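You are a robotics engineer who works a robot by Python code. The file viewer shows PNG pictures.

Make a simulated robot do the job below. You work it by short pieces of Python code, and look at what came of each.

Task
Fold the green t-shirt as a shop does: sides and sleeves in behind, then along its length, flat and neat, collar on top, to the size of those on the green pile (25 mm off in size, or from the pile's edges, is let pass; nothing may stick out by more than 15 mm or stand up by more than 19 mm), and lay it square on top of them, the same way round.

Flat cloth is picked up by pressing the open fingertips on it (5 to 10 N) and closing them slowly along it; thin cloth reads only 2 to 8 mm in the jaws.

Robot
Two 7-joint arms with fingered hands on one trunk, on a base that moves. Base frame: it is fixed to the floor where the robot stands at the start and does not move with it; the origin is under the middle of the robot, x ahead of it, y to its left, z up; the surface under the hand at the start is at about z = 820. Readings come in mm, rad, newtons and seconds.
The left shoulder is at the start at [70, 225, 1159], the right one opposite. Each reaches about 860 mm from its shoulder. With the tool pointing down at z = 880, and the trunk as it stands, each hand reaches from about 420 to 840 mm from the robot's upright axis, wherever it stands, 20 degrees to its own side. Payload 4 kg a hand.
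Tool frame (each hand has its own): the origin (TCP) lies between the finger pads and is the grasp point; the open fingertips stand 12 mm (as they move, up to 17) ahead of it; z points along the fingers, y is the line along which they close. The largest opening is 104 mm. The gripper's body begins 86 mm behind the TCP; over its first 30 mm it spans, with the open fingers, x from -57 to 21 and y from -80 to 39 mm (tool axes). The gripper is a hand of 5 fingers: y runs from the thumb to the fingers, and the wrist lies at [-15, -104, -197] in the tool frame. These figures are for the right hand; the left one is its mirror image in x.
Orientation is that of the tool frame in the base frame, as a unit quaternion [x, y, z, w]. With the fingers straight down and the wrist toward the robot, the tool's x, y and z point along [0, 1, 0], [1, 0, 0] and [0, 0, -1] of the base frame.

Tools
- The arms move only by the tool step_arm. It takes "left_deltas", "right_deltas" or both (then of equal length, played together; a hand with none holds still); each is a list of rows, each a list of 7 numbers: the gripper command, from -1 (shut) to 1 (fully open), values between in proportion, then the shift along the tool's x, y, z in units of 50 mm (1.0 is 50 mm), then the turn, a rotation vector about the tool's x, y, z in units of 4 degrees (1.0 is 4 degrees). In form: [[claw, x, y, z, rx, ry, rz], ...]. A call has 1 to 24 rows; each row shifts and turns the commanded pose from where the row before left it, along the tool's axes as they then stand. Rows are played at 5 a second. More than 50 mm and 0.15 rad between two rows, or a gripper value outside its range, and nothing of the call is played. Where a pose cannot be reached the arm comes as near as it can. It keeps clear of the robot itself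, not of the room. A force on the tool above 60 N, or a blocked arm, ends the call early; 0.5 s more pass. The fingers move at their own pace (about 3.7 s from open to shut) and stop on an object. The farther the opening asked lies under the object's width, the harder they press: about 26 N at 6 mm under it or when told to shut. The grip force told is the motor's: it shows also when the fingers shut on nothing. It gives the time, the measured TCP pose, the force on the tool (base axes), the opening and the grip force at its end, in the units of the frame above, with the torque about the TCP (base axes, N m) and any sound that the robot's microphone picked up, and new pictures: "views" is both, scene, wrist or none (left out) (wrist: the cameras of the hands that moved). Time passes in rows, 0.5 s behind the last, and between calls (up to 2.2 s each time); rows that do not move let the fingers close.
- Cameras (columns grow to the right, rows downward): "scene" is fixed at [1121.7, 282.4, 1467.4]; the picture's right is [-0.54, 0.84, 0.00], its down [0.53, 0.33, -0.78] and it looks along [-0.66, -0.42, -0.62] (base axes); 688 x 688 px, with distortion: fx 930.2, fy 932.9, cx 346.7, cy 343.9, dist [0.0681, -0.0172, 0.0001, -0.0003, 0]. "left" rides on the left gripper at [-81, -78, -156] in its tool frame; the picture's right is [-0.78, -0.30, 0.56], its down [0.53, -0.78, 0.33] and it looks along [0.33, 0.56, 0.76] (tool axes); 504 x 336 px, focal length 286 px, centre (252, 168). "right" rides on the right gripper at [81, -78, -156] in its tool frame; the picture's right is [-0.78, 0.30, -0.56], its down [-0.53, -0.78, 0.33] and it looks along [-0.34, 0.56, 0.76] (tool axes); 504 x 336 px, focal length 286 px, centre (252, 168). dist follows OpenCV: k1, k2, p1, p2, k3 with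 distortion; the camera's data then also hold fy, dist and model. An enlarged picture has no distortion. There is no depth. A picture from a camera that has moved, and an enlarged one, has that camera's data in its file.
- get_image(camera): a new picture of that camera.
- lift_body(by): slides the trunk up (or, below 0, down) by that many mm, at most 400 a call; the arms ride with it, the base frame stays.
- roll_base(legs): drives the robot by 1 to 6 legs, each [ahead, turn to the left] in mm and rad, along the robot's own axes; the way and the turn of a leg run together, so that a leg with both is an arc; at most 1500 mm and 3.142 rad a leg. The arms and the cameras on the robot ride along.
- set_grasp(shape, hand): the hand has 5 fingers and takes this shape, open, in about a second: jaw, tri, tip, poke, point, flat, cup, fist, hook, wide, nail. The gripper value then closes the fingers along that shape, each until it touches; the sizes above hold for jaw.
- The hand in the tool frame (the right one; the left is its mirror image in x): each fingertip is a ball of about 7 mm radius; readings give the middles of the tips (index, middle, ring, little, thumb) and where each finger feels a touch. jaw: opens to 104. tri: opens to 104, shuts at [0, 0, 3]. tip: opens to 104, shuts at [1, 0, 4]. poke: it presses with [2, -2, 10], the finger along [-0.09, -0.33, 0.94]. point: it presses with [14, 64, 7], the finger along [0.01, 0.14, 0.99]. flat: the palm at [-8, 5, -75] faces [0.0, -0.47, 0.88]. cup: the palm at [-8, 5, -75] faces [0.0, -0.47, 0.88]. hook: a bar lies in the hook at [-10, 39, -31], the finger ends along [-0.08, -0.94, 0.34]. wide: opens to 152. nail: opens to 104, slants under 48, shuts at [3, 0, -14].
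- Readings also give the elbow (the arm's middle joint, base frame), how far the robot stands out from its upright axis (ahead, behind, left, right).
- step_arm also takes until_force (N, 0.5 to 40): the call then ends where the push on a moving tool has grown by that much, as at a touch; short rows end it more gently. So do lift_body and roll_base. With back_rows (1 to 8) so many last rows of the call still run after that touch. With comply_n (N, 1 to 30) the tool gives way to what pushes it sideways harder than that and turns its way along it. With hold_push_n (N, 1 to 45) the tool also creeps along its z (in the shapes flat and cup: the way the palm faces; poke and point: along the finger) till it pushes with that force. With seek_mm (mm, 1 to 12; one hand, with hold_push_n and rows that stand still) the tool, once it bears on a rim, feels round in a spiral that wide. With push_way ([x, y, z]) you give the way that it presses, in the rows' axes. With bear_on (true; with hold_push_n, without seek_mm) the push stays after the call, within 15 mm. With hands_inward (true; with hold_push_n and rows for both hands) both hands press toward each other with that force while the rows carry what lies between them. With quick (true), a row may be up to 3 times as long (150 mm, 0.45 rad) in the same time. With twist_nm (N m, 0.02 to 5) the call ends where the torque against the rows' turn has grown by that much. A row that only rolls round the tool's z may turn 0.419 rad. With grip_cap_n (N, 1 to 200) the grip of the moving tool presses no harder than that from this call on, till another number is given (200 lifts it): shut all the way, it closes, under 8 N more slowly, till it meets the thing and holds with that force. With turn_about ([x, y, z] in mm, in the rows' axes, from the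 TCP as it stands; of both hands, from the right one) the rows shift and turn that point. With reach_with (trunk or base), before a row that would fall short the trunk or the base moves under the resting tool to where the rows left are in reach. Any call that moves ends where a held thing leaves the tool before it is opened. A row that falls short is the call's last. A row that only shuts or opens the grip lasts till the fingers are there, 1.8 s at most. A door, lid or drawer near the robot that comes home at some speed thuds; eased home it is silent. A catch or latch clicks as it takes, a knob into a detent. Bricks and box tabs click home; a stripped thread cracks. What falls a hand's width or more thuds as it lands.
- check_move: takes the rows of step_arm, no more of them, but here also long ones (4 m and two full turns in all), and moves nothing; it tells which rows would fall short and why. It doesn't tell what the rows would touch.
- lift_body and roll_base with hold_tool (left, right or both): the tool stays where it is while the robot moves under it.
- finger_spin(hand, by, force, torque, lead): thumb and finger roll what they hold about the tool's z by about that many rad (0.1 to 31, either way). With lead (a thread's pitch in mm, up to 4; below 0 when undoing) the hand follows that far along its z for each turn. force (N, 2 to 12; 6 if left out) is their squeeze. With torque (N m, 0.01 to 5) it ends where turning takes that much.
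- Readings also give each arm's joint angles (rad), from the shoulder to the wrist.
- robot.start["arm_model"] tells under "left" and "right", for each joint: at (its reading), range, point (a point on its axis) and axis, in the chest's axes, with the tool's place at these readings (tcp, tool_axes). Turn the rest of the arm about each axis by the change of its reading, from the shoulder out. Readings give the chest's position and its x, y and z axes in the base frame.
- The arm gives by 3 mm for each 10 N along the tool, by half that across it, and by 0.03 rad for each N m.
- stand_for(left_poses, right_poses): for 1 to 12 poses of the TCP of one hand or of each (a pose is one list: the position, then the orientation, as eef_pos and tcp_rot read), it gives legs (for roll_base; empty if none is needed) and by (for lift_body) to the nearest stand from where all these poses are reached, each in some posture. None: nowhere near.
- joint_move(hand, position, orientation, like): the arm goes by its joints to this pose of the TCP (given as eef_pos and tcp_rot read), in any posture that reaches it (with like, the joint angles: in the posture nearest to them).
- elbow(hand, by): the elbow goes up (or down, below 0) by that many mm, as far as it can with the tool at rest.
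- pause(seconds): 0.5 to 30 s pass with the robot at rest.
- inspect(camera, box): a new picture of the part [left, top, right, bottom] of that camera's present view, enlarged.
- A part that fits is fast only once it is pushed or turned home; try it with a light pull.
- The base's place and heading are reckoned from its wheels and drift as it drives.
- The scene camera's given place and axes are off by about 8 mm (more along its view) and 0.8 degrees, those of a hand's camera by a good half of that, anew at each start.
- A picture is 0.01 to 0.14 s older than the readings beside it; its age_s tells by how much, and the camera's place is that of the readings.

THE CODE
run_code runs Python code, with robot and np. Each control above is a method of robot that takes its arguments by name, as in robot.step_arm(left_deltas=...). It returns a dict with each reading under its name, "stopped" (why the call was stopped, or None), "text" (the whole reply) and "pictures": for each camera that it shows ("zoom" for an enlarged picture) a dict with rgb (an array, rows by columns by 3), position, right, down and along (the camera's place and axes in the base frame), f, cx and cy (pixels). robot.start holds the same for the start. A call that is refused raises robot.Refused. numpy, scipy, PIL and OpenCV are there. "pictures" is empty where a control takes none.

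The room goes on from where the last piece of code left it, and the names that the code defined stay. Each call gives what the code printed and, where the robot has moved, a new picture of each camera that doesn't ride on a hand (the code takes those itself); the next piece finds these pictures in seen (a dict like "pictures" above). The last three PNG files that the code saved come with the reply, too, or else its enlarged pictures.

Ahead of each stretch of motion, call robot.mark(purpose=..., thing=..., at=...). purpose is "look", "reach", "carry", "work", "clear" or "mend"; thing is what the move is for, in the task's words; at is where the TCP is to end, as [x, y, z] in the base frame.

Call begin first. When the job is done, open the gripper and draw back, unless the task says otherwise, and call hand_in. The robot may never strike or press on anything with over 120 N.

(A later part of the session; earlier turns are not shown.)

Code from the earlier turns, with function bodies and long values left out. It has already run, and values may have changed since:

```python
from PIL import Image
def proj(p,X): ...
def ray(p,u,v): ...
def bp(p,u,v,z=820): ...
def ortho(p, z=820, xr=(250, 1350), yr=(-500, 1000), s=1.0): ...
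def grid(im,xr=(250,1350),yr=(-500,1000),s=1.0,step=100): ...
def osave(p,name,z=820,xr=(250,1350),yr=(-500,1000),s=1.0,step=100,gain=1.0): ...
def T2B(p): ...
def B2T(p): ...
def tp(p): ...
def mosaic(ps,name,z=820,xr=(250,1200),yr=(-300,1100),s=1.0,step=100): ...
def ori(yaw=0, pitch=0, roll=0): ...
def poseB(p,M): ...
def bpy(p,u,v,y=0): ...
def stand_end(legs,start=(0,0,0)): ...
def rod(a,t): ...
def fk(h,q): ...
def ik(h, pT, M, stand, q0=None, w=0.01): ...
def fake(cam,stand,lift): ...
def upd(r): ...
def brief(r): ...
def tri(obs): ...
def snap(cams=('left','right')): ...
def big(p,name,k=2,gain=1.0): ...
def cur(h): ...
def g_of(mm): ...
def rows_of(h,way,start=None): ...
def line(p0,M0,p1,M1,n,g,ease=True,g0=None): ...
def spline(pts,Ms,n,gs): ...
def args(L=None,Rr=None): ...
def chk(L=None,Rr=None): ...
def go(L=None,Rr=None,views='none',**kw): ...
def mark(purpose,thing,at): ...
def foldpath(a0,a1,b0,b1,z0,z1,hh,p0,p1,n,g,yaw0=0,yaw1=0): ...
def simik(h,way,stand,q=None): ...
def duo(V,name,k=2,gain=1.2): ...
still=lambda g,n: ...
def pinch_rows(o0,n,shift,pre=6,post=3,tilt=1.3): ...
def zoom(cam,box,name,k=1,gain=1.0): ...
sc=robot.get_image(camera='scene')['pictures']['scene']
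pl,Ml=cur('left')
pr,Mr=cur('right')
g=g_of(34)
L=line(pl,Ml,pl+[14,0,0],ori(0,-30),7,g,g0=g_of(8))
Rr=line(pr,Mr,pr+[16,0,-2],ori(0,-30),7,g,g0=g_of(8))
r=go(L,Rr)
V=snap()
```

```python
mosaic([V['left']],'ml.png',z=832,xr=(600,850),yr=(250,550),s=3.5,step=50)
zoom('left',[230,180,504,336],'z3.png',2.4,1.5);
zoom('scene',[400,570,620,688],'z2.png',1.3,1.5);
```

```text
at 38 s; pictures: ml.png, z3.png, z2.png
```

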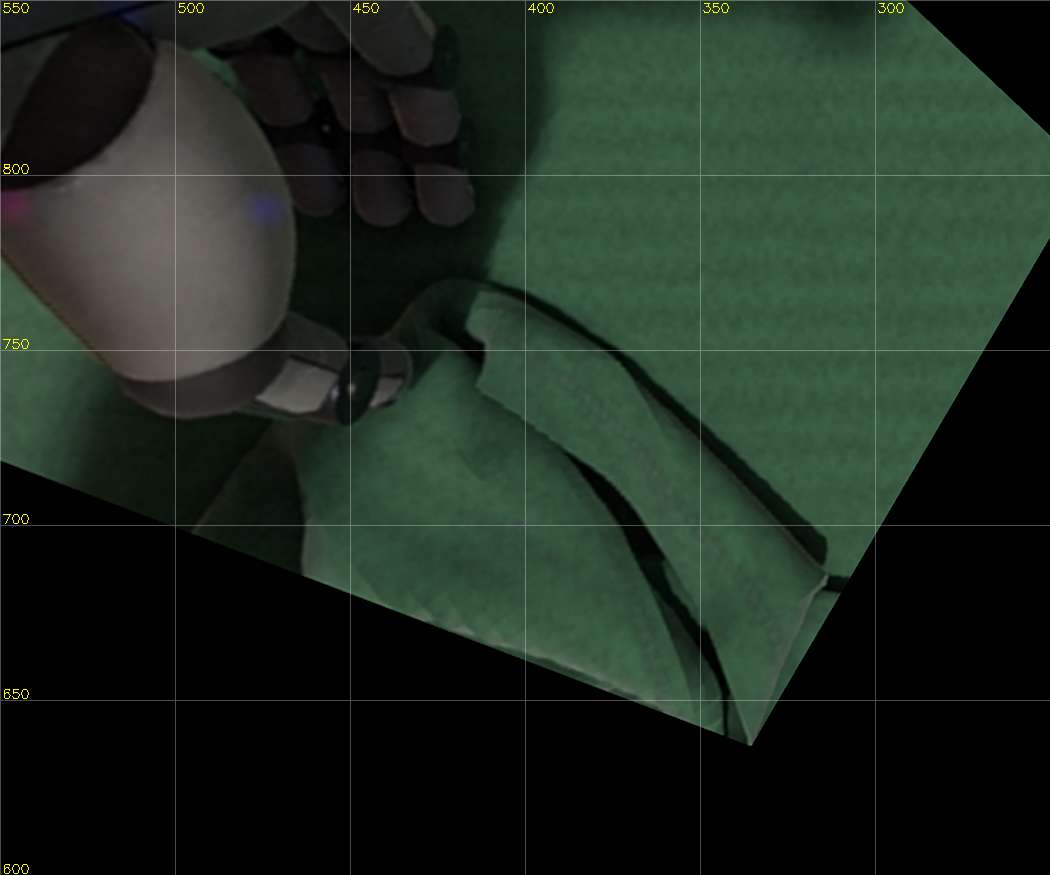

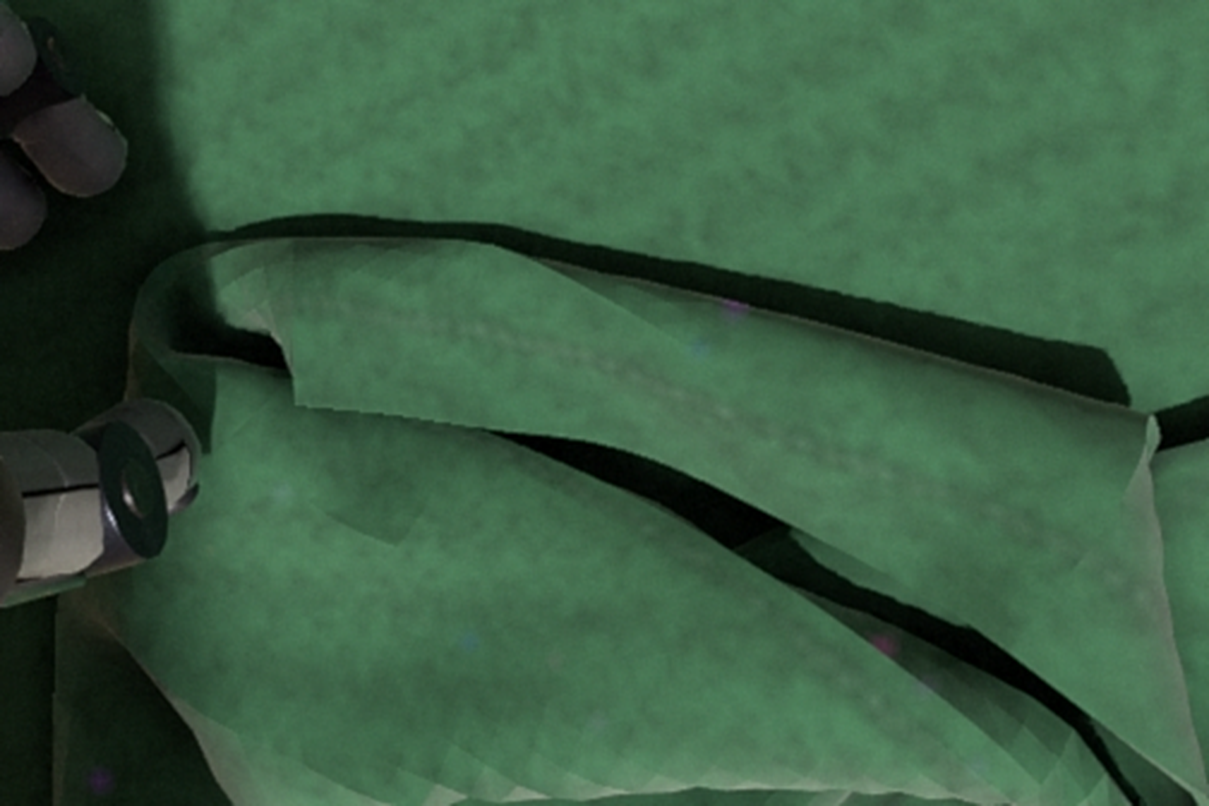

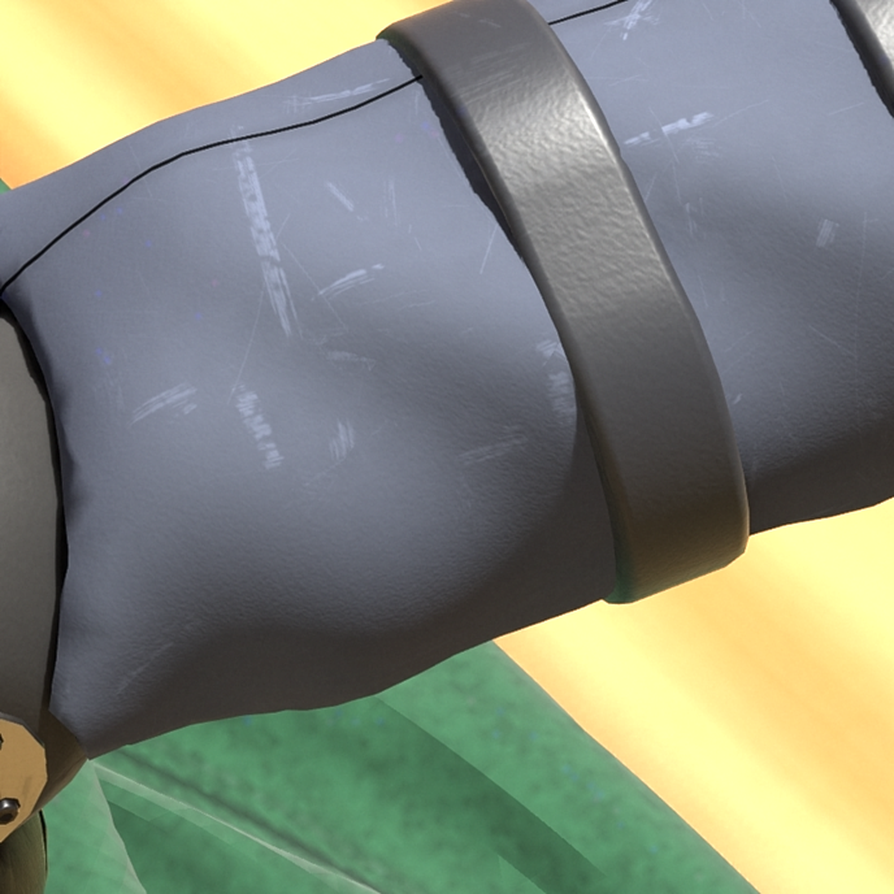

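```python
mark('clear','near side of the green t-shirt',[690,450,925])
pl,Ml=cur('left'); pr,Mr=cur('right')
L=spline([pl,pl+[-2,3,30],[690,455,925]],[Ml,ori(0,-26),ori(0,-12)],9,g)
Rr=spline([pr,pr+[35,0,6],[745,-64,910]],[Mr,ori(0,-22),ori(0,-5)],9,g)
r=go(L,Rr)
V=snap(); duo(V,'duo.png',1.7)
mosaic([V['left']],'ml.png',z=832,xr=(550,850),yr=(230,620),s=3,step=50)
```

```text
t=40.6 stop=None
 left: [690.  454.6 925. ] F=[-1.6  0.1 -0.3] open=34.4 grip=0.0 q=[0.846, 0.859, -1.148, 1.723, 0.777, -1.194, 0.869]
 right: [745.9 -64.6 909.8] F=[ 2.5 -1.9  0.3] open=32.5 grip=0.0 q=[1.182, 0.871, -1.639, 1.529, 0.833, -0.82, 0.979]
at 41 s; pictures: scene, duo.png, ml.png
```

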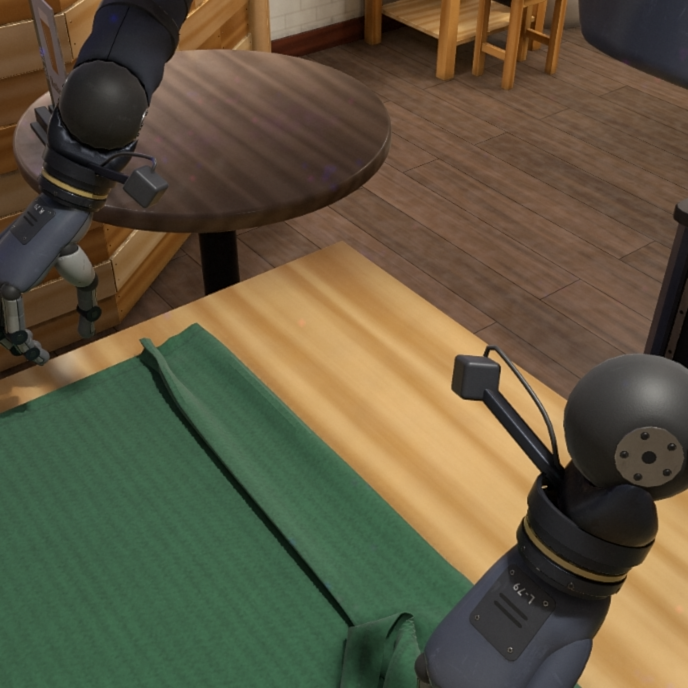

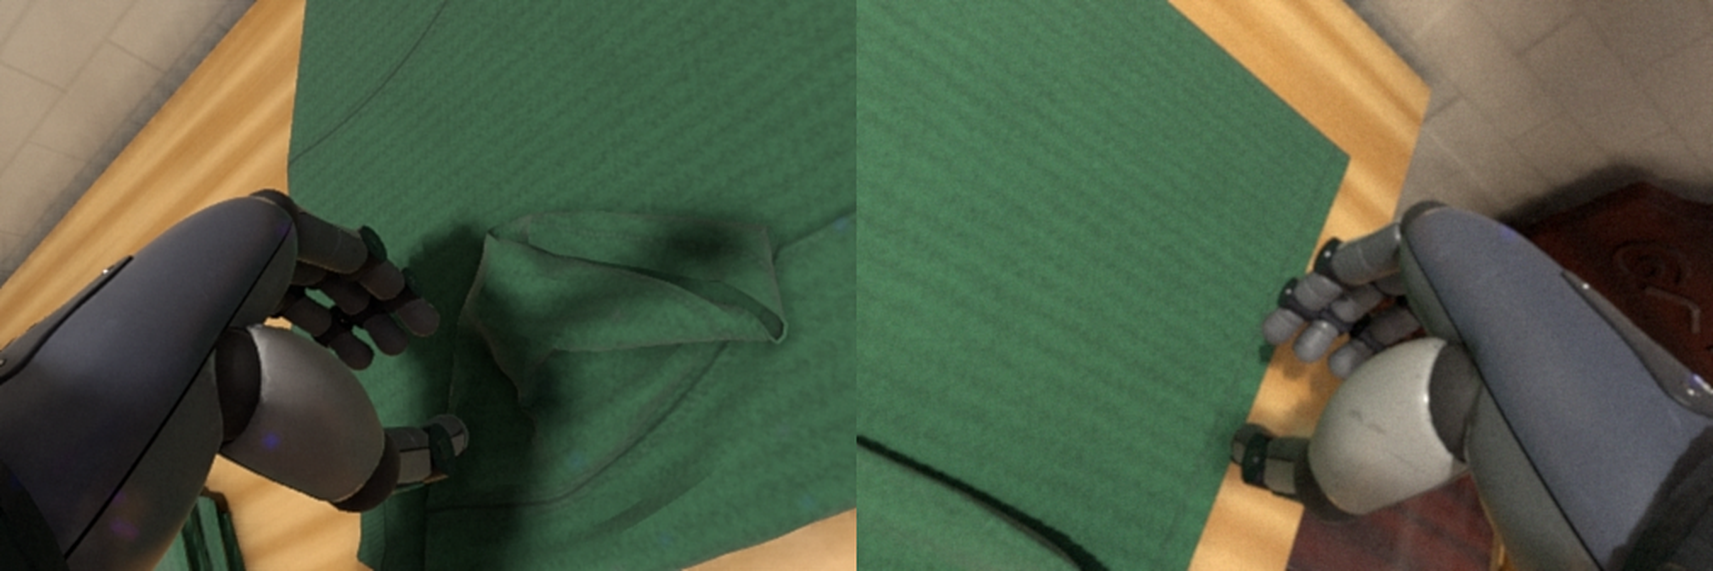

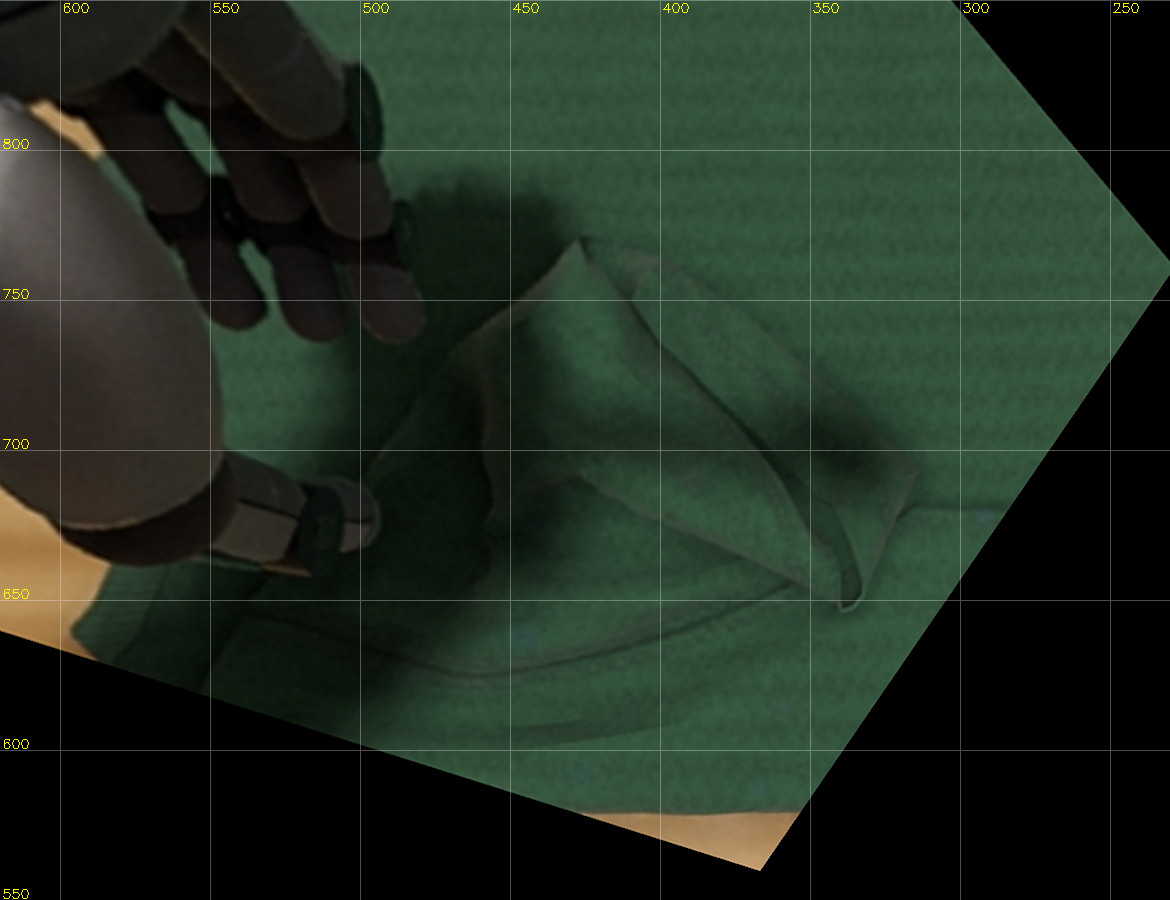

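```python
Z1=zoom('scene',[110,300,250,440],'z1.png',1.3,1.6);Z2=zoom('scene',[320,578,430,688],'z2.png',1.3,1.9);Z3=zoom('left',[250,100,490,260],'z3.png',2.6,2.2);
```

```text
at 41 s; pictures: z1.png, z2.png, z3.png
```

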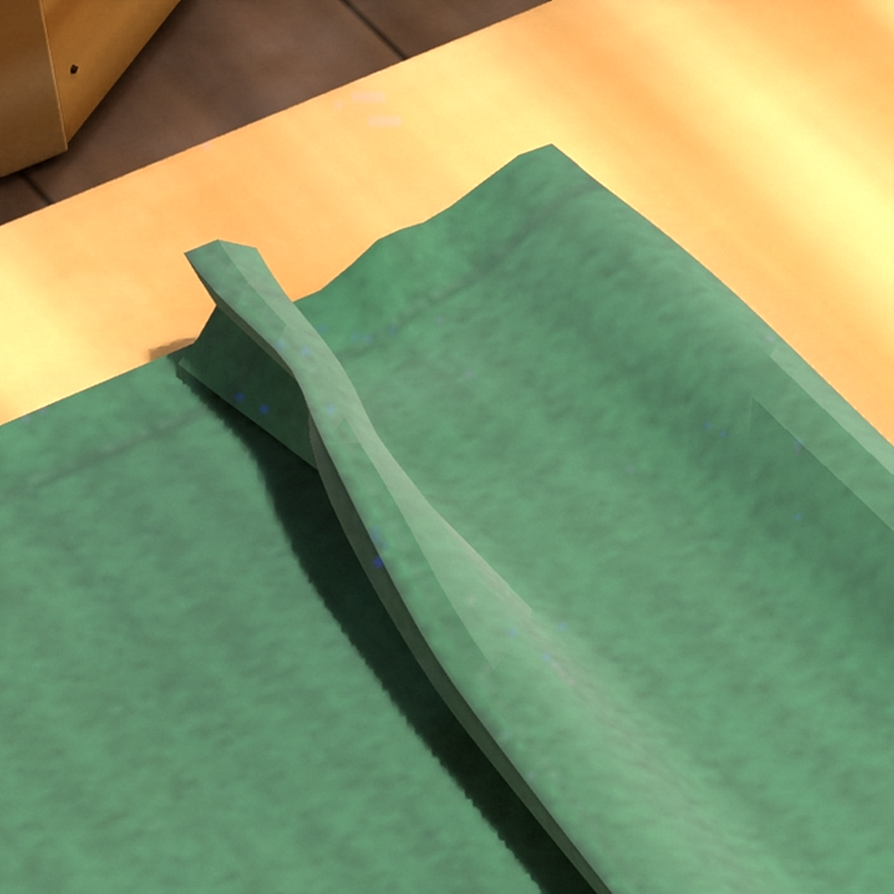

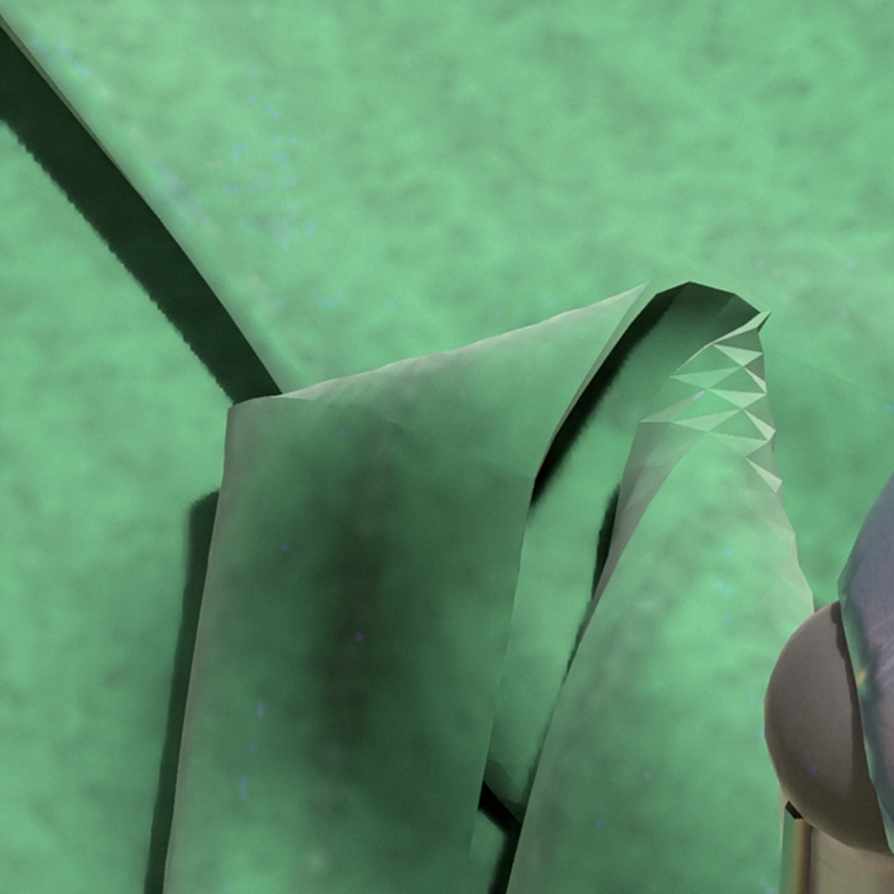

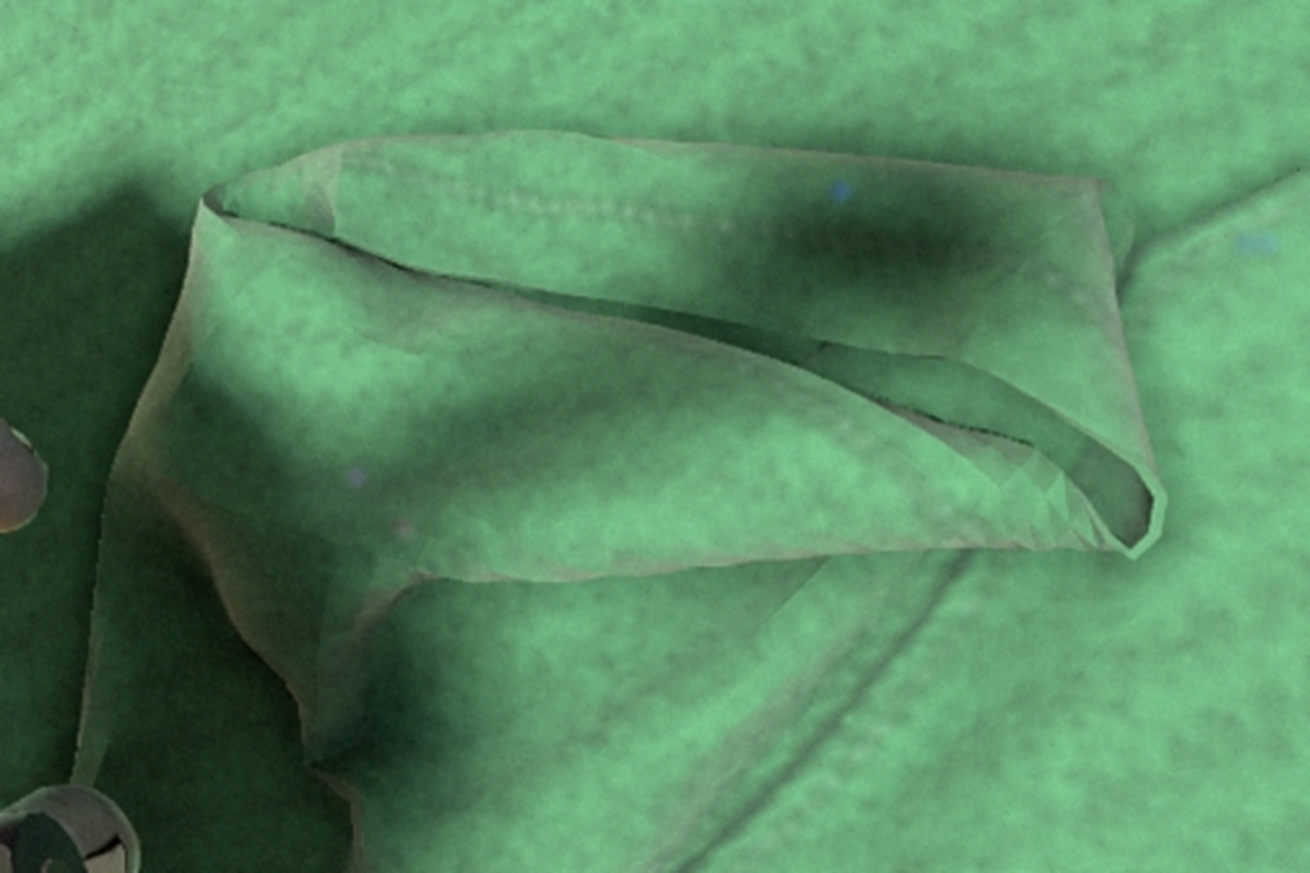

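```python
mark('mend','stroke the near cuff and hem corner of the green t-shirt flat',[774,335,844])
pl,Ml=cur('left'); pr,Mr=cur('right')
ML=ori(-30,-10); MR=ori(0,-10)
L=spline([pl,[630,435,885],[614,428,852]],[Ml,ori(-24,-10),ML],9,g)+spline([[614,428,852],[628,420,844],[700,378,844],[776,334,844]],[ML]*4,15,g)
Rr=spline([pr,[640,-63,890],[600,-62,852]],[Mr,MR,MR],9,g)+spline([[600,-62,852],[612,-62,844],[650,-62,843],[688,-62,842]],[MR]*4,15,g)
chk(L,Rr)
r=go(L,Rr)
V=snap(); duo(V,'duo.png',1.7,1.5)
```

```text
every row is in reach
left fingertips at the last pose, as now bent (base frame): [[854.0, 26.0, 838.0], [867.0, 37.0, 837.0], [881.0, 47.0, 840.0], [894.0, 54.0, 852.0], [828.0, 66.0, 846.0]]
right fingertips at the last pose, as now bent (base frame): [[649.0, -296.0, 834.0], [643.0, -312.0, 834.0], [638.0, -328.0, 838.0], [636.0, -343.0, 849.0], [602.0, -285.0, 843.0]]
t=45.9 stop=None
 left: [776.5 333.5 844.8] F=[ 1.   2.8 -0.2] open=34.5 grip=0.0 q=[0.949, 0.405, -1.29, 1.077, 0.974, -0.852, 0.182]
 right: [688.4 -61.3 841.9] F=[ 1.4 -1.9 -0.6] open=32.6 grip=0.1 q=[1.066, 0.876, -1.691, 1.555, 0.744, -0.778, 1.08]
at 46 s; pictures: scene, duo.png
```

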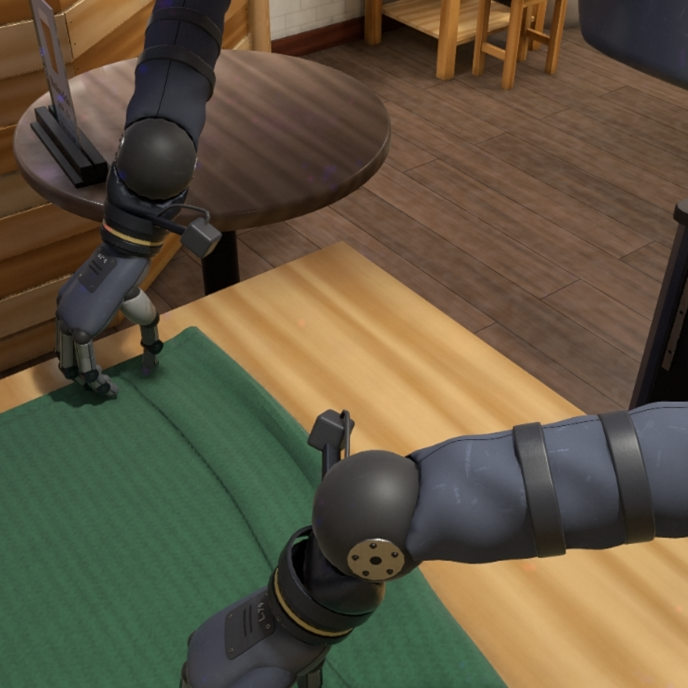

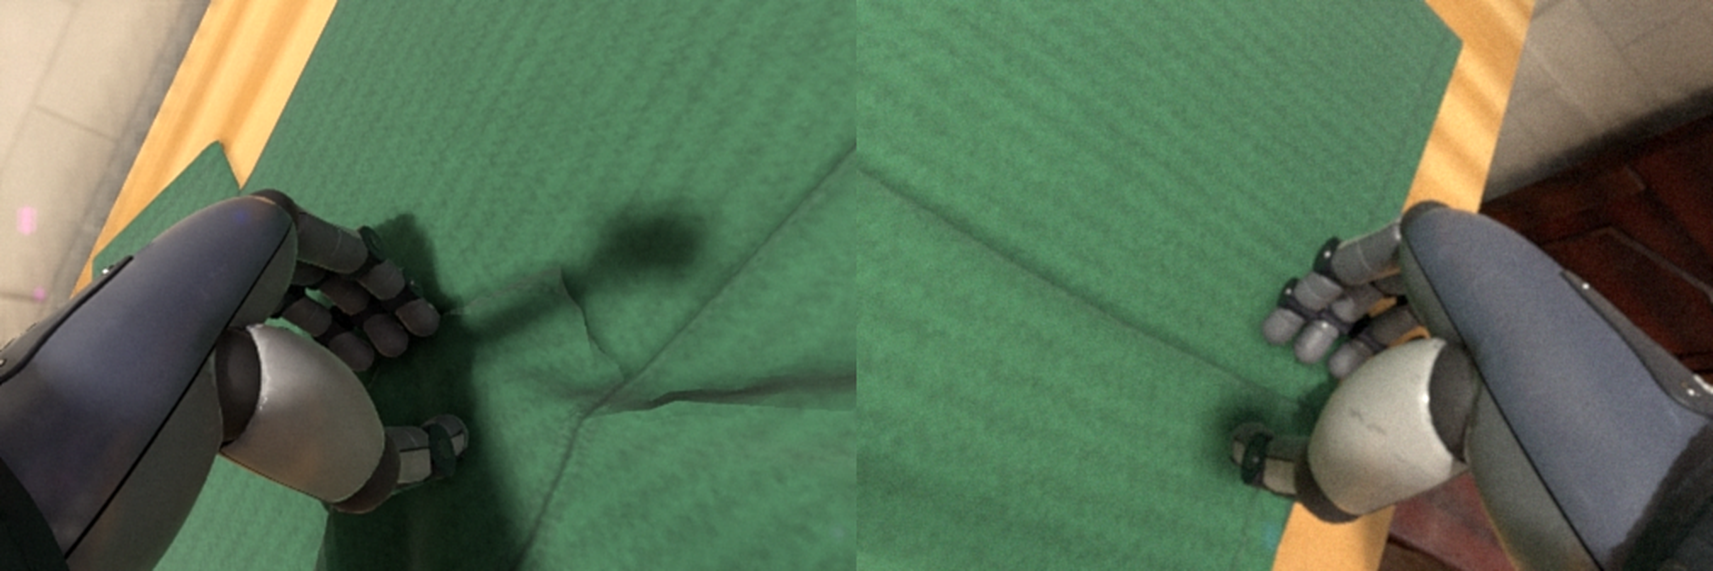

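```python
mark('clear','near side of the green t-shirt',[700,450,1030])
pl,Ml=cur('left'); pr,Mr=cur('right')
L=spline([pl,pl+[0,2,35],[690,440,1030]],[Ml,Ml,ori(0,-15)],11,g)
Rr=spline([pr,pr+[5,0,30],[700,-70,1000]],[Mr,Mr,ori(0,-12)],11,g)
r=go(L,Rr)
V=snap(('left','right','scene')); duo(V,'duo.png',1.7,1.5)
def osv(p,name,z=826,xr=(500,1120),yr=(-160,650),s=1.6,step=50,gain=1.5): osave(tp(p),name,z,xr,yr,s,step,gain)
osv(V['left'],'ml.png'); osv(V['scene'],'ms.png')
```

```text
t=49.0 stop=None
 left: [ 689.7  440.8 1029.8] F=[-0.6  1.2 -0.4] open=34.5 grip=0.0 q=[1.073, 0.876, -1.14, 1.82, 0.984, -1.422, 0.866]
 right: [699.1 -70.1 999.7] F=[2.7 0.2 0.1] open=32.6 grip=0.1 q=[1.37, 1.009, -1.628, 1.765, 1.075, -1.075, 0.892]
at 49 s; pictures: scene, duo.png, ml.png, ms.png
```

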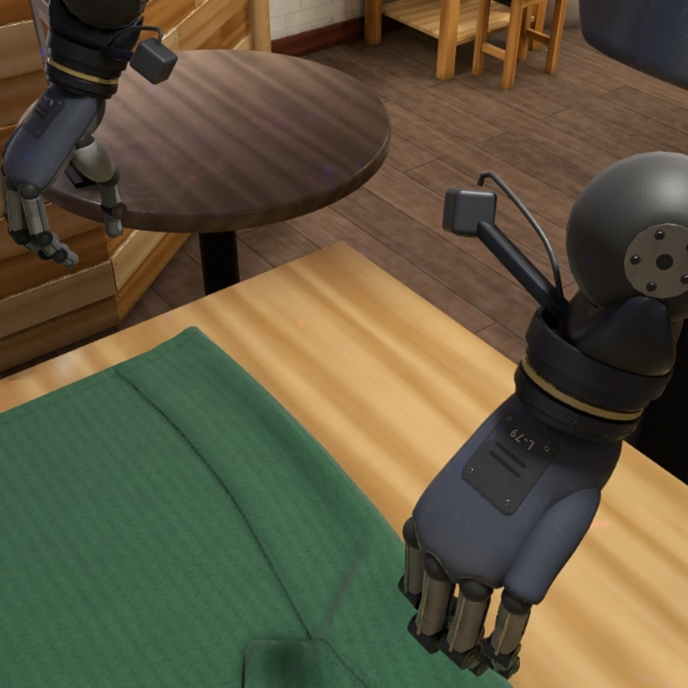

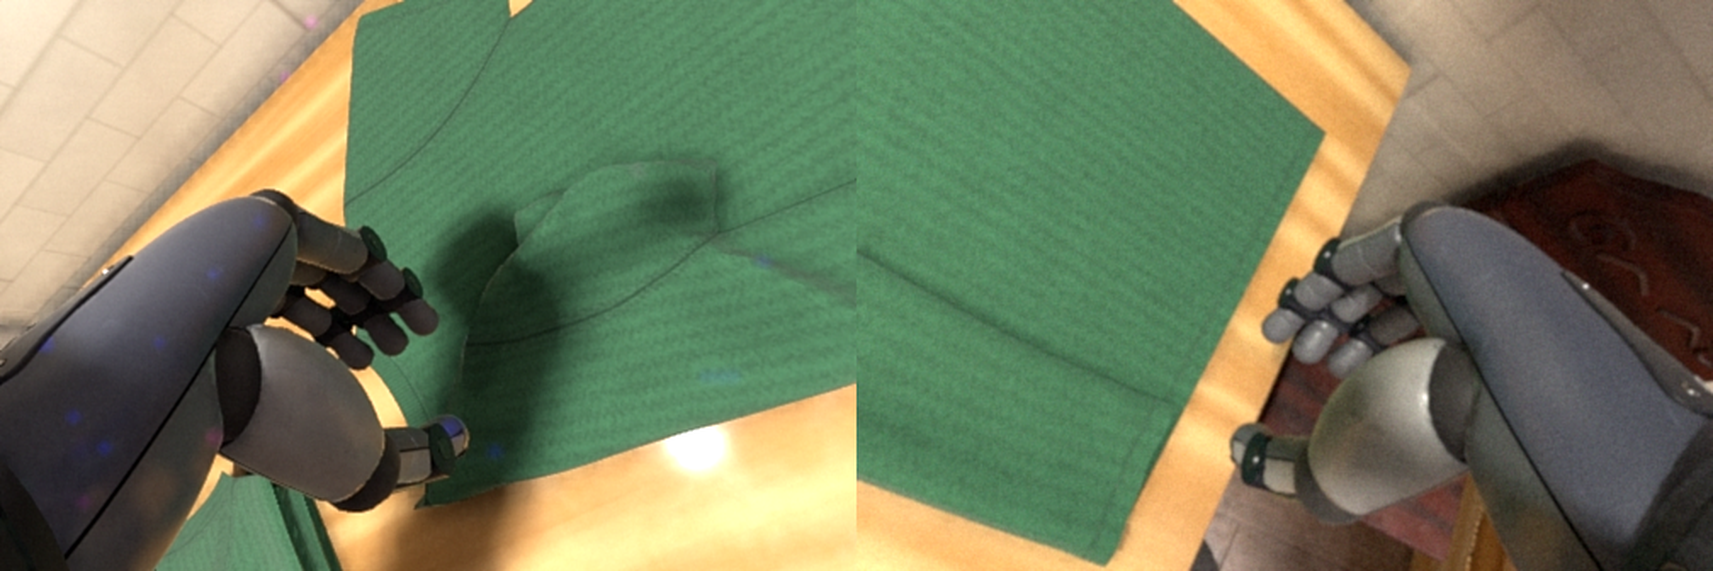

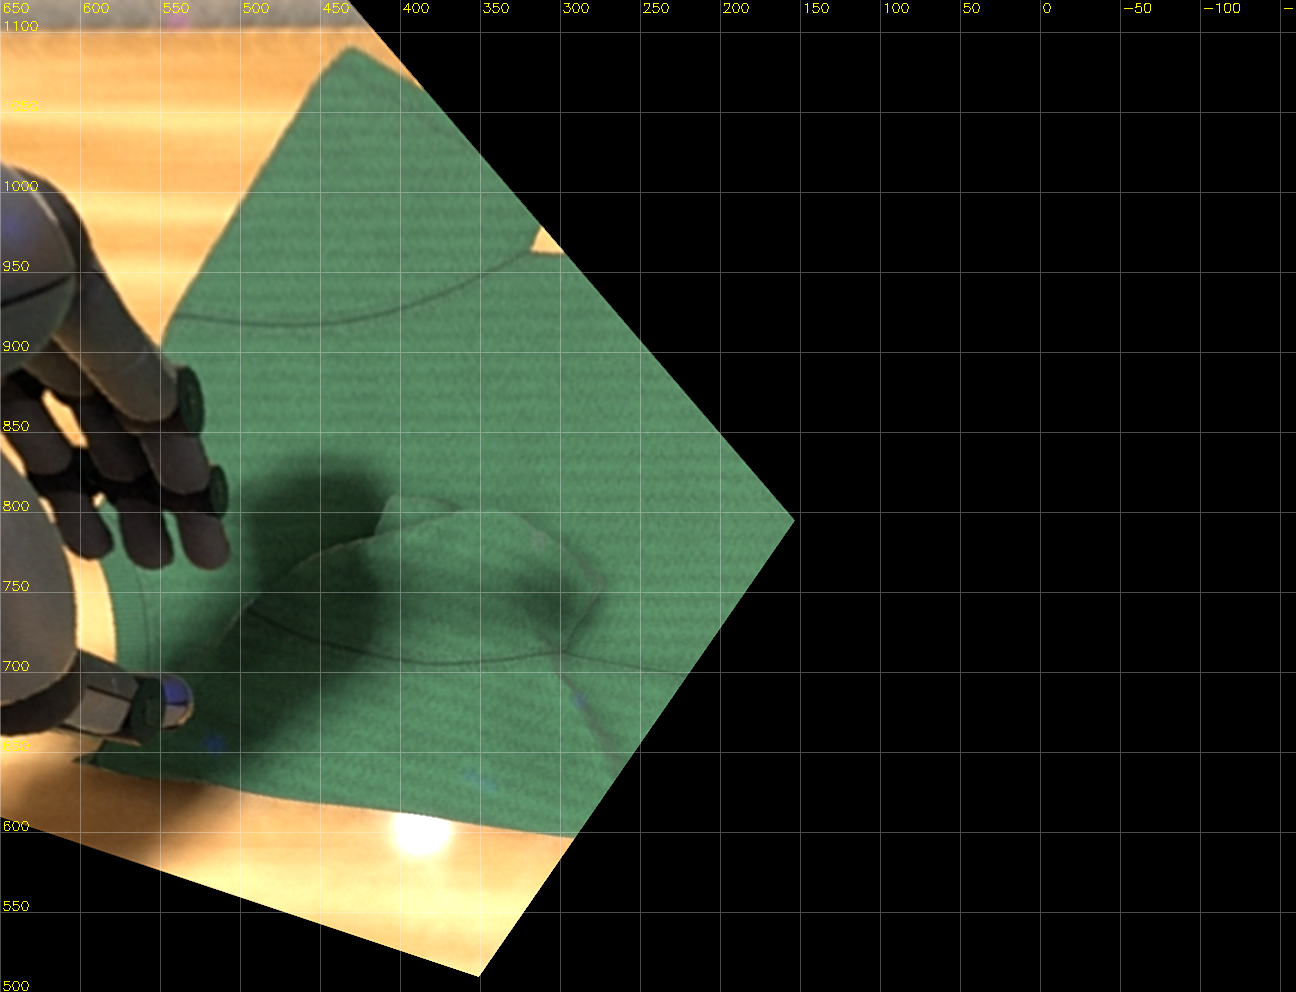

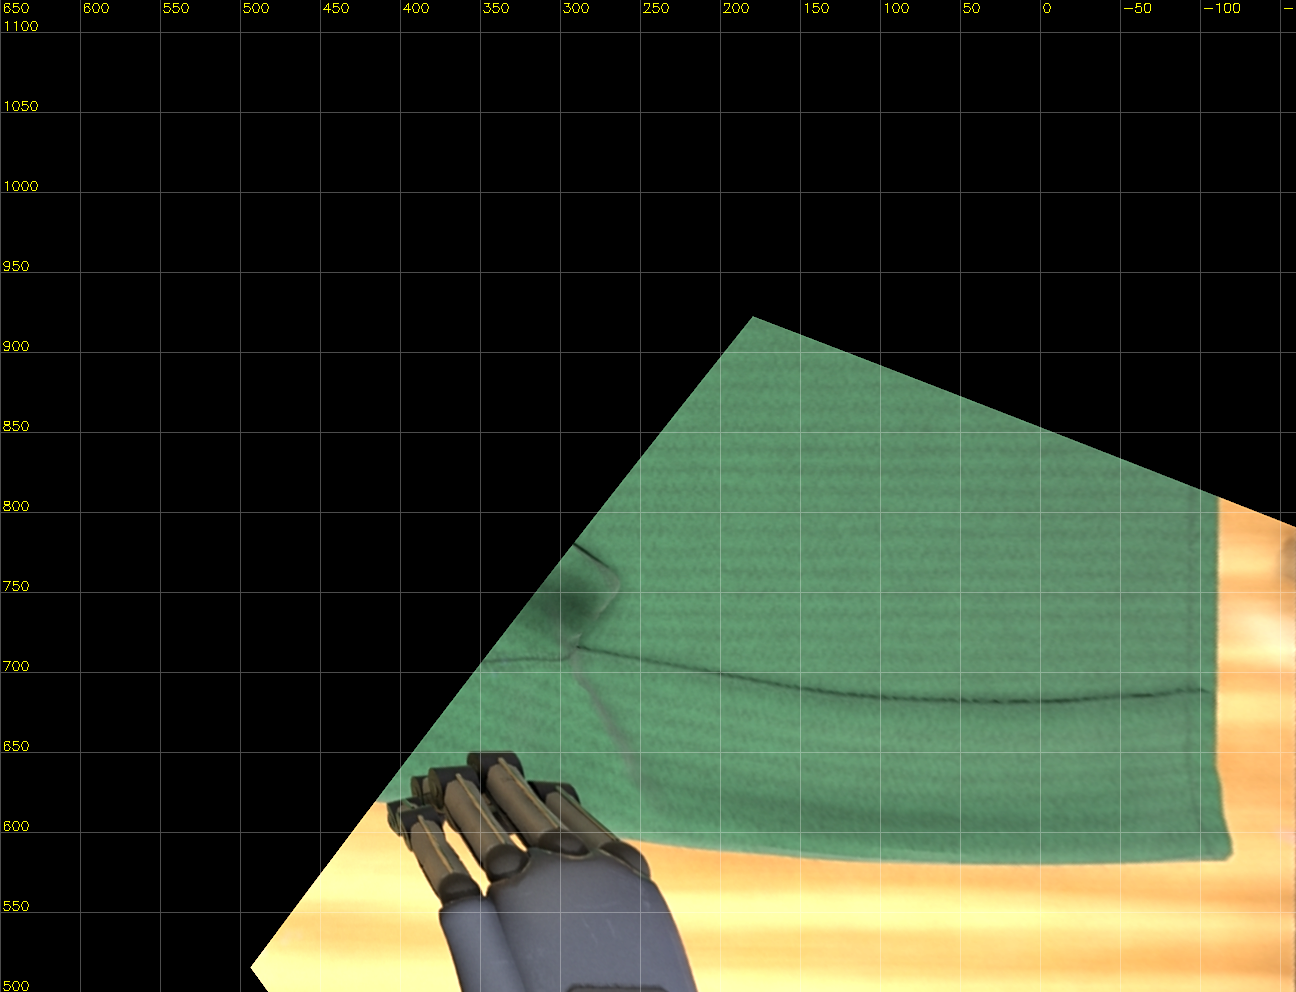

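```python
Z3=zoom('left',[250,70,460,210],'z3.png',2.6,2.3);Z4=zoom('left',[200,170,410,310],'z4.png',2.6,2.8);
a,_=ortho(tp(Z3),828,(570,850),(230,620),3); b,okb=ortho(tp(Z4),828,(570,850),(230,620),3)
a[okb]=b[okb]; Image.fromarray(grid(np.clip(a*2.5,0,255).astype(np.uint8),(570,850),(230,620),3,50)).save('m.png')
```

```text
at 49 s; pictures: z3.png, z4.png, m.png
```

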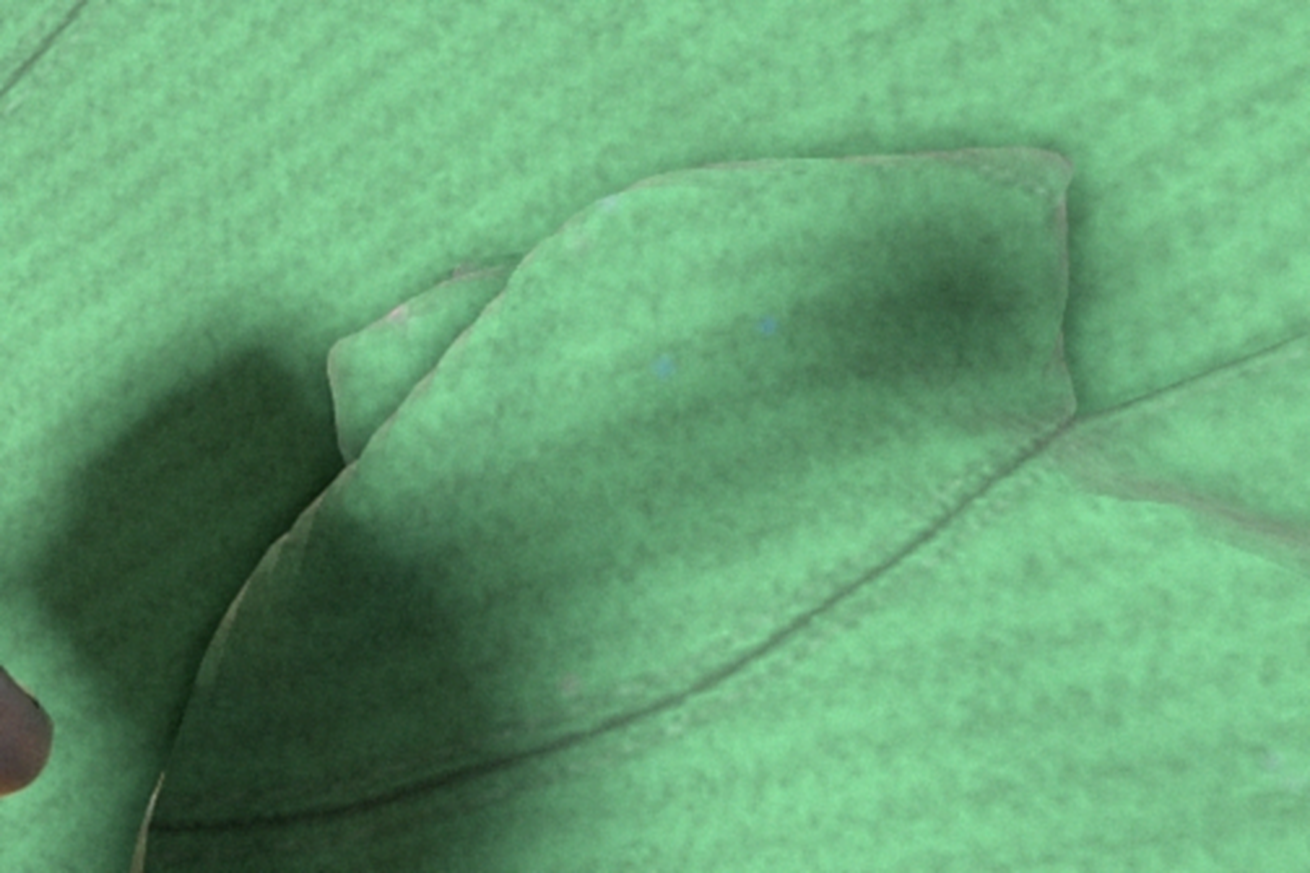

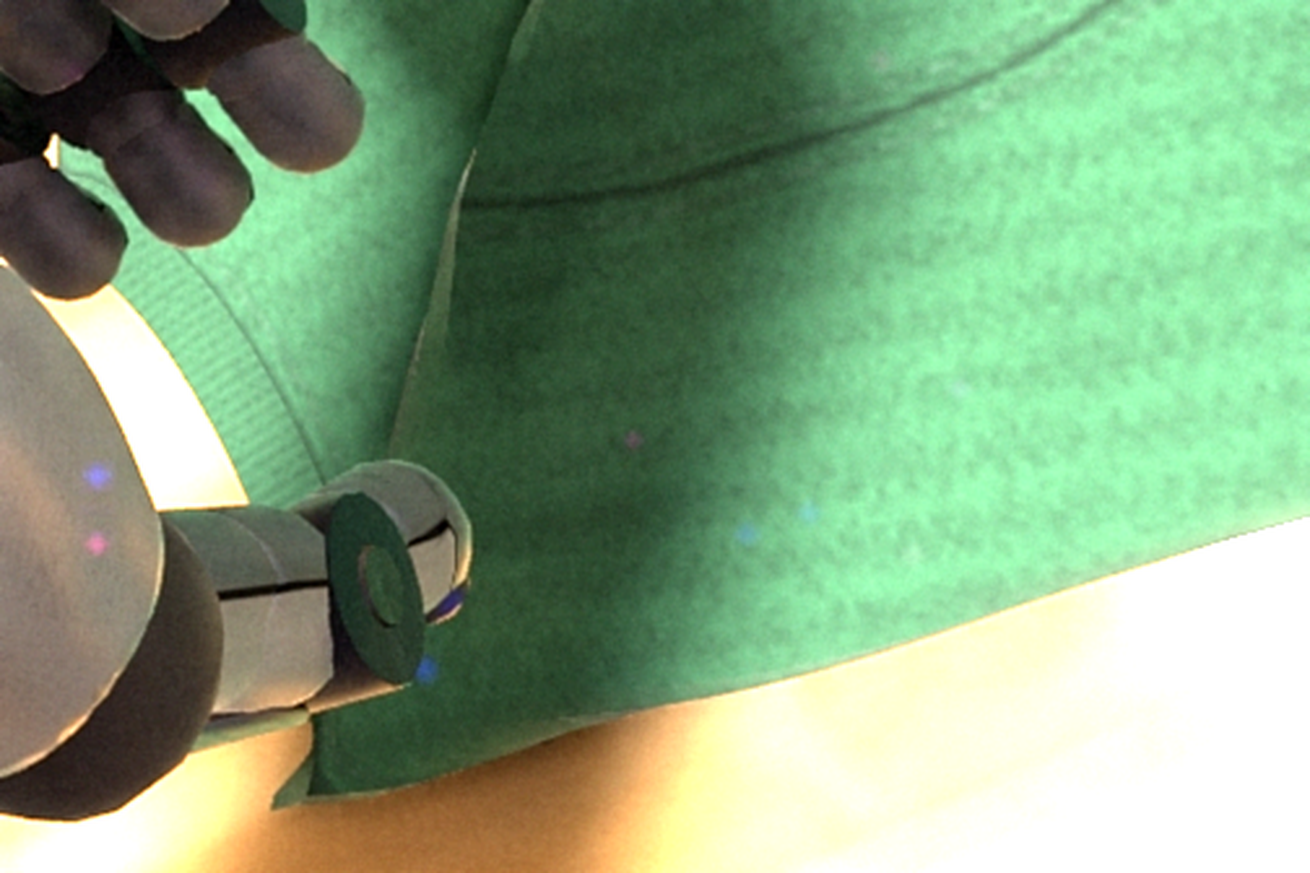

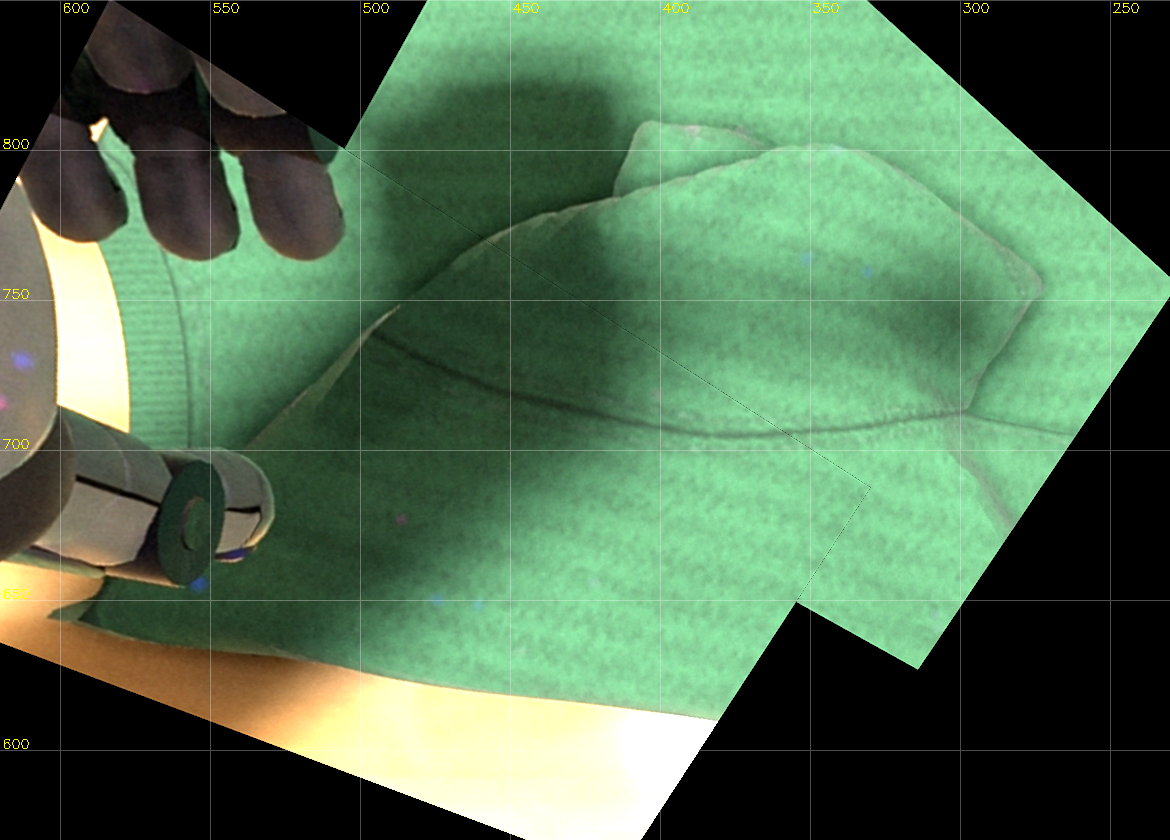

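```python
mark('mend','take the near shoulder edge of the green t-shirt to pull the fold back',[735,487,842])
VA=Z3
pl,Ml=cur('left')
ML=ori(40,-12); g=g_of(38)
L=spline([pl,[725,478,940],[738,490,885]],[Ml,ori(28,-13),ML],10,g)
chk(L)
r=go(L)
V=snap(('left',)); big(V['left'],'l.png',2.4,1.8)
Z5=zoom('left',[190,130,400,270],'z3.png',2.6,2.3)
osv(V['left'],'ml.png',828,(620,850),(380,620),4,50,2.2)
```

```text
every row is in reach
left fingertips at the last pose, as now bent (base frame): [[884.0, 211.0, 877.0], [878.0, 227.0, 876.0], [873.0, 243.0, 880.0], [872.0, 259.0, 891.0], [837.0, 200.0, 887.0]]
t=51.5 stop=None
 left: [737.8 490.7 884.3] F=[0.6 0.5 1.8] open=38.4 grip=0.1 q=[0.881, 0.702, -1.182, 1.424, 0.639, -1.34, 1.449]
 right: [ 699.5  -70.3 1000.1] F=[ 2.9 -0.3 -0.6] open=32.6 grip=0.0 q=[1.372, 1.009, -1.628, 1.763, 1.077, -1.077, 0.892]
at 51 s; pictures: scene, l.png, z3.png, ml.png
```

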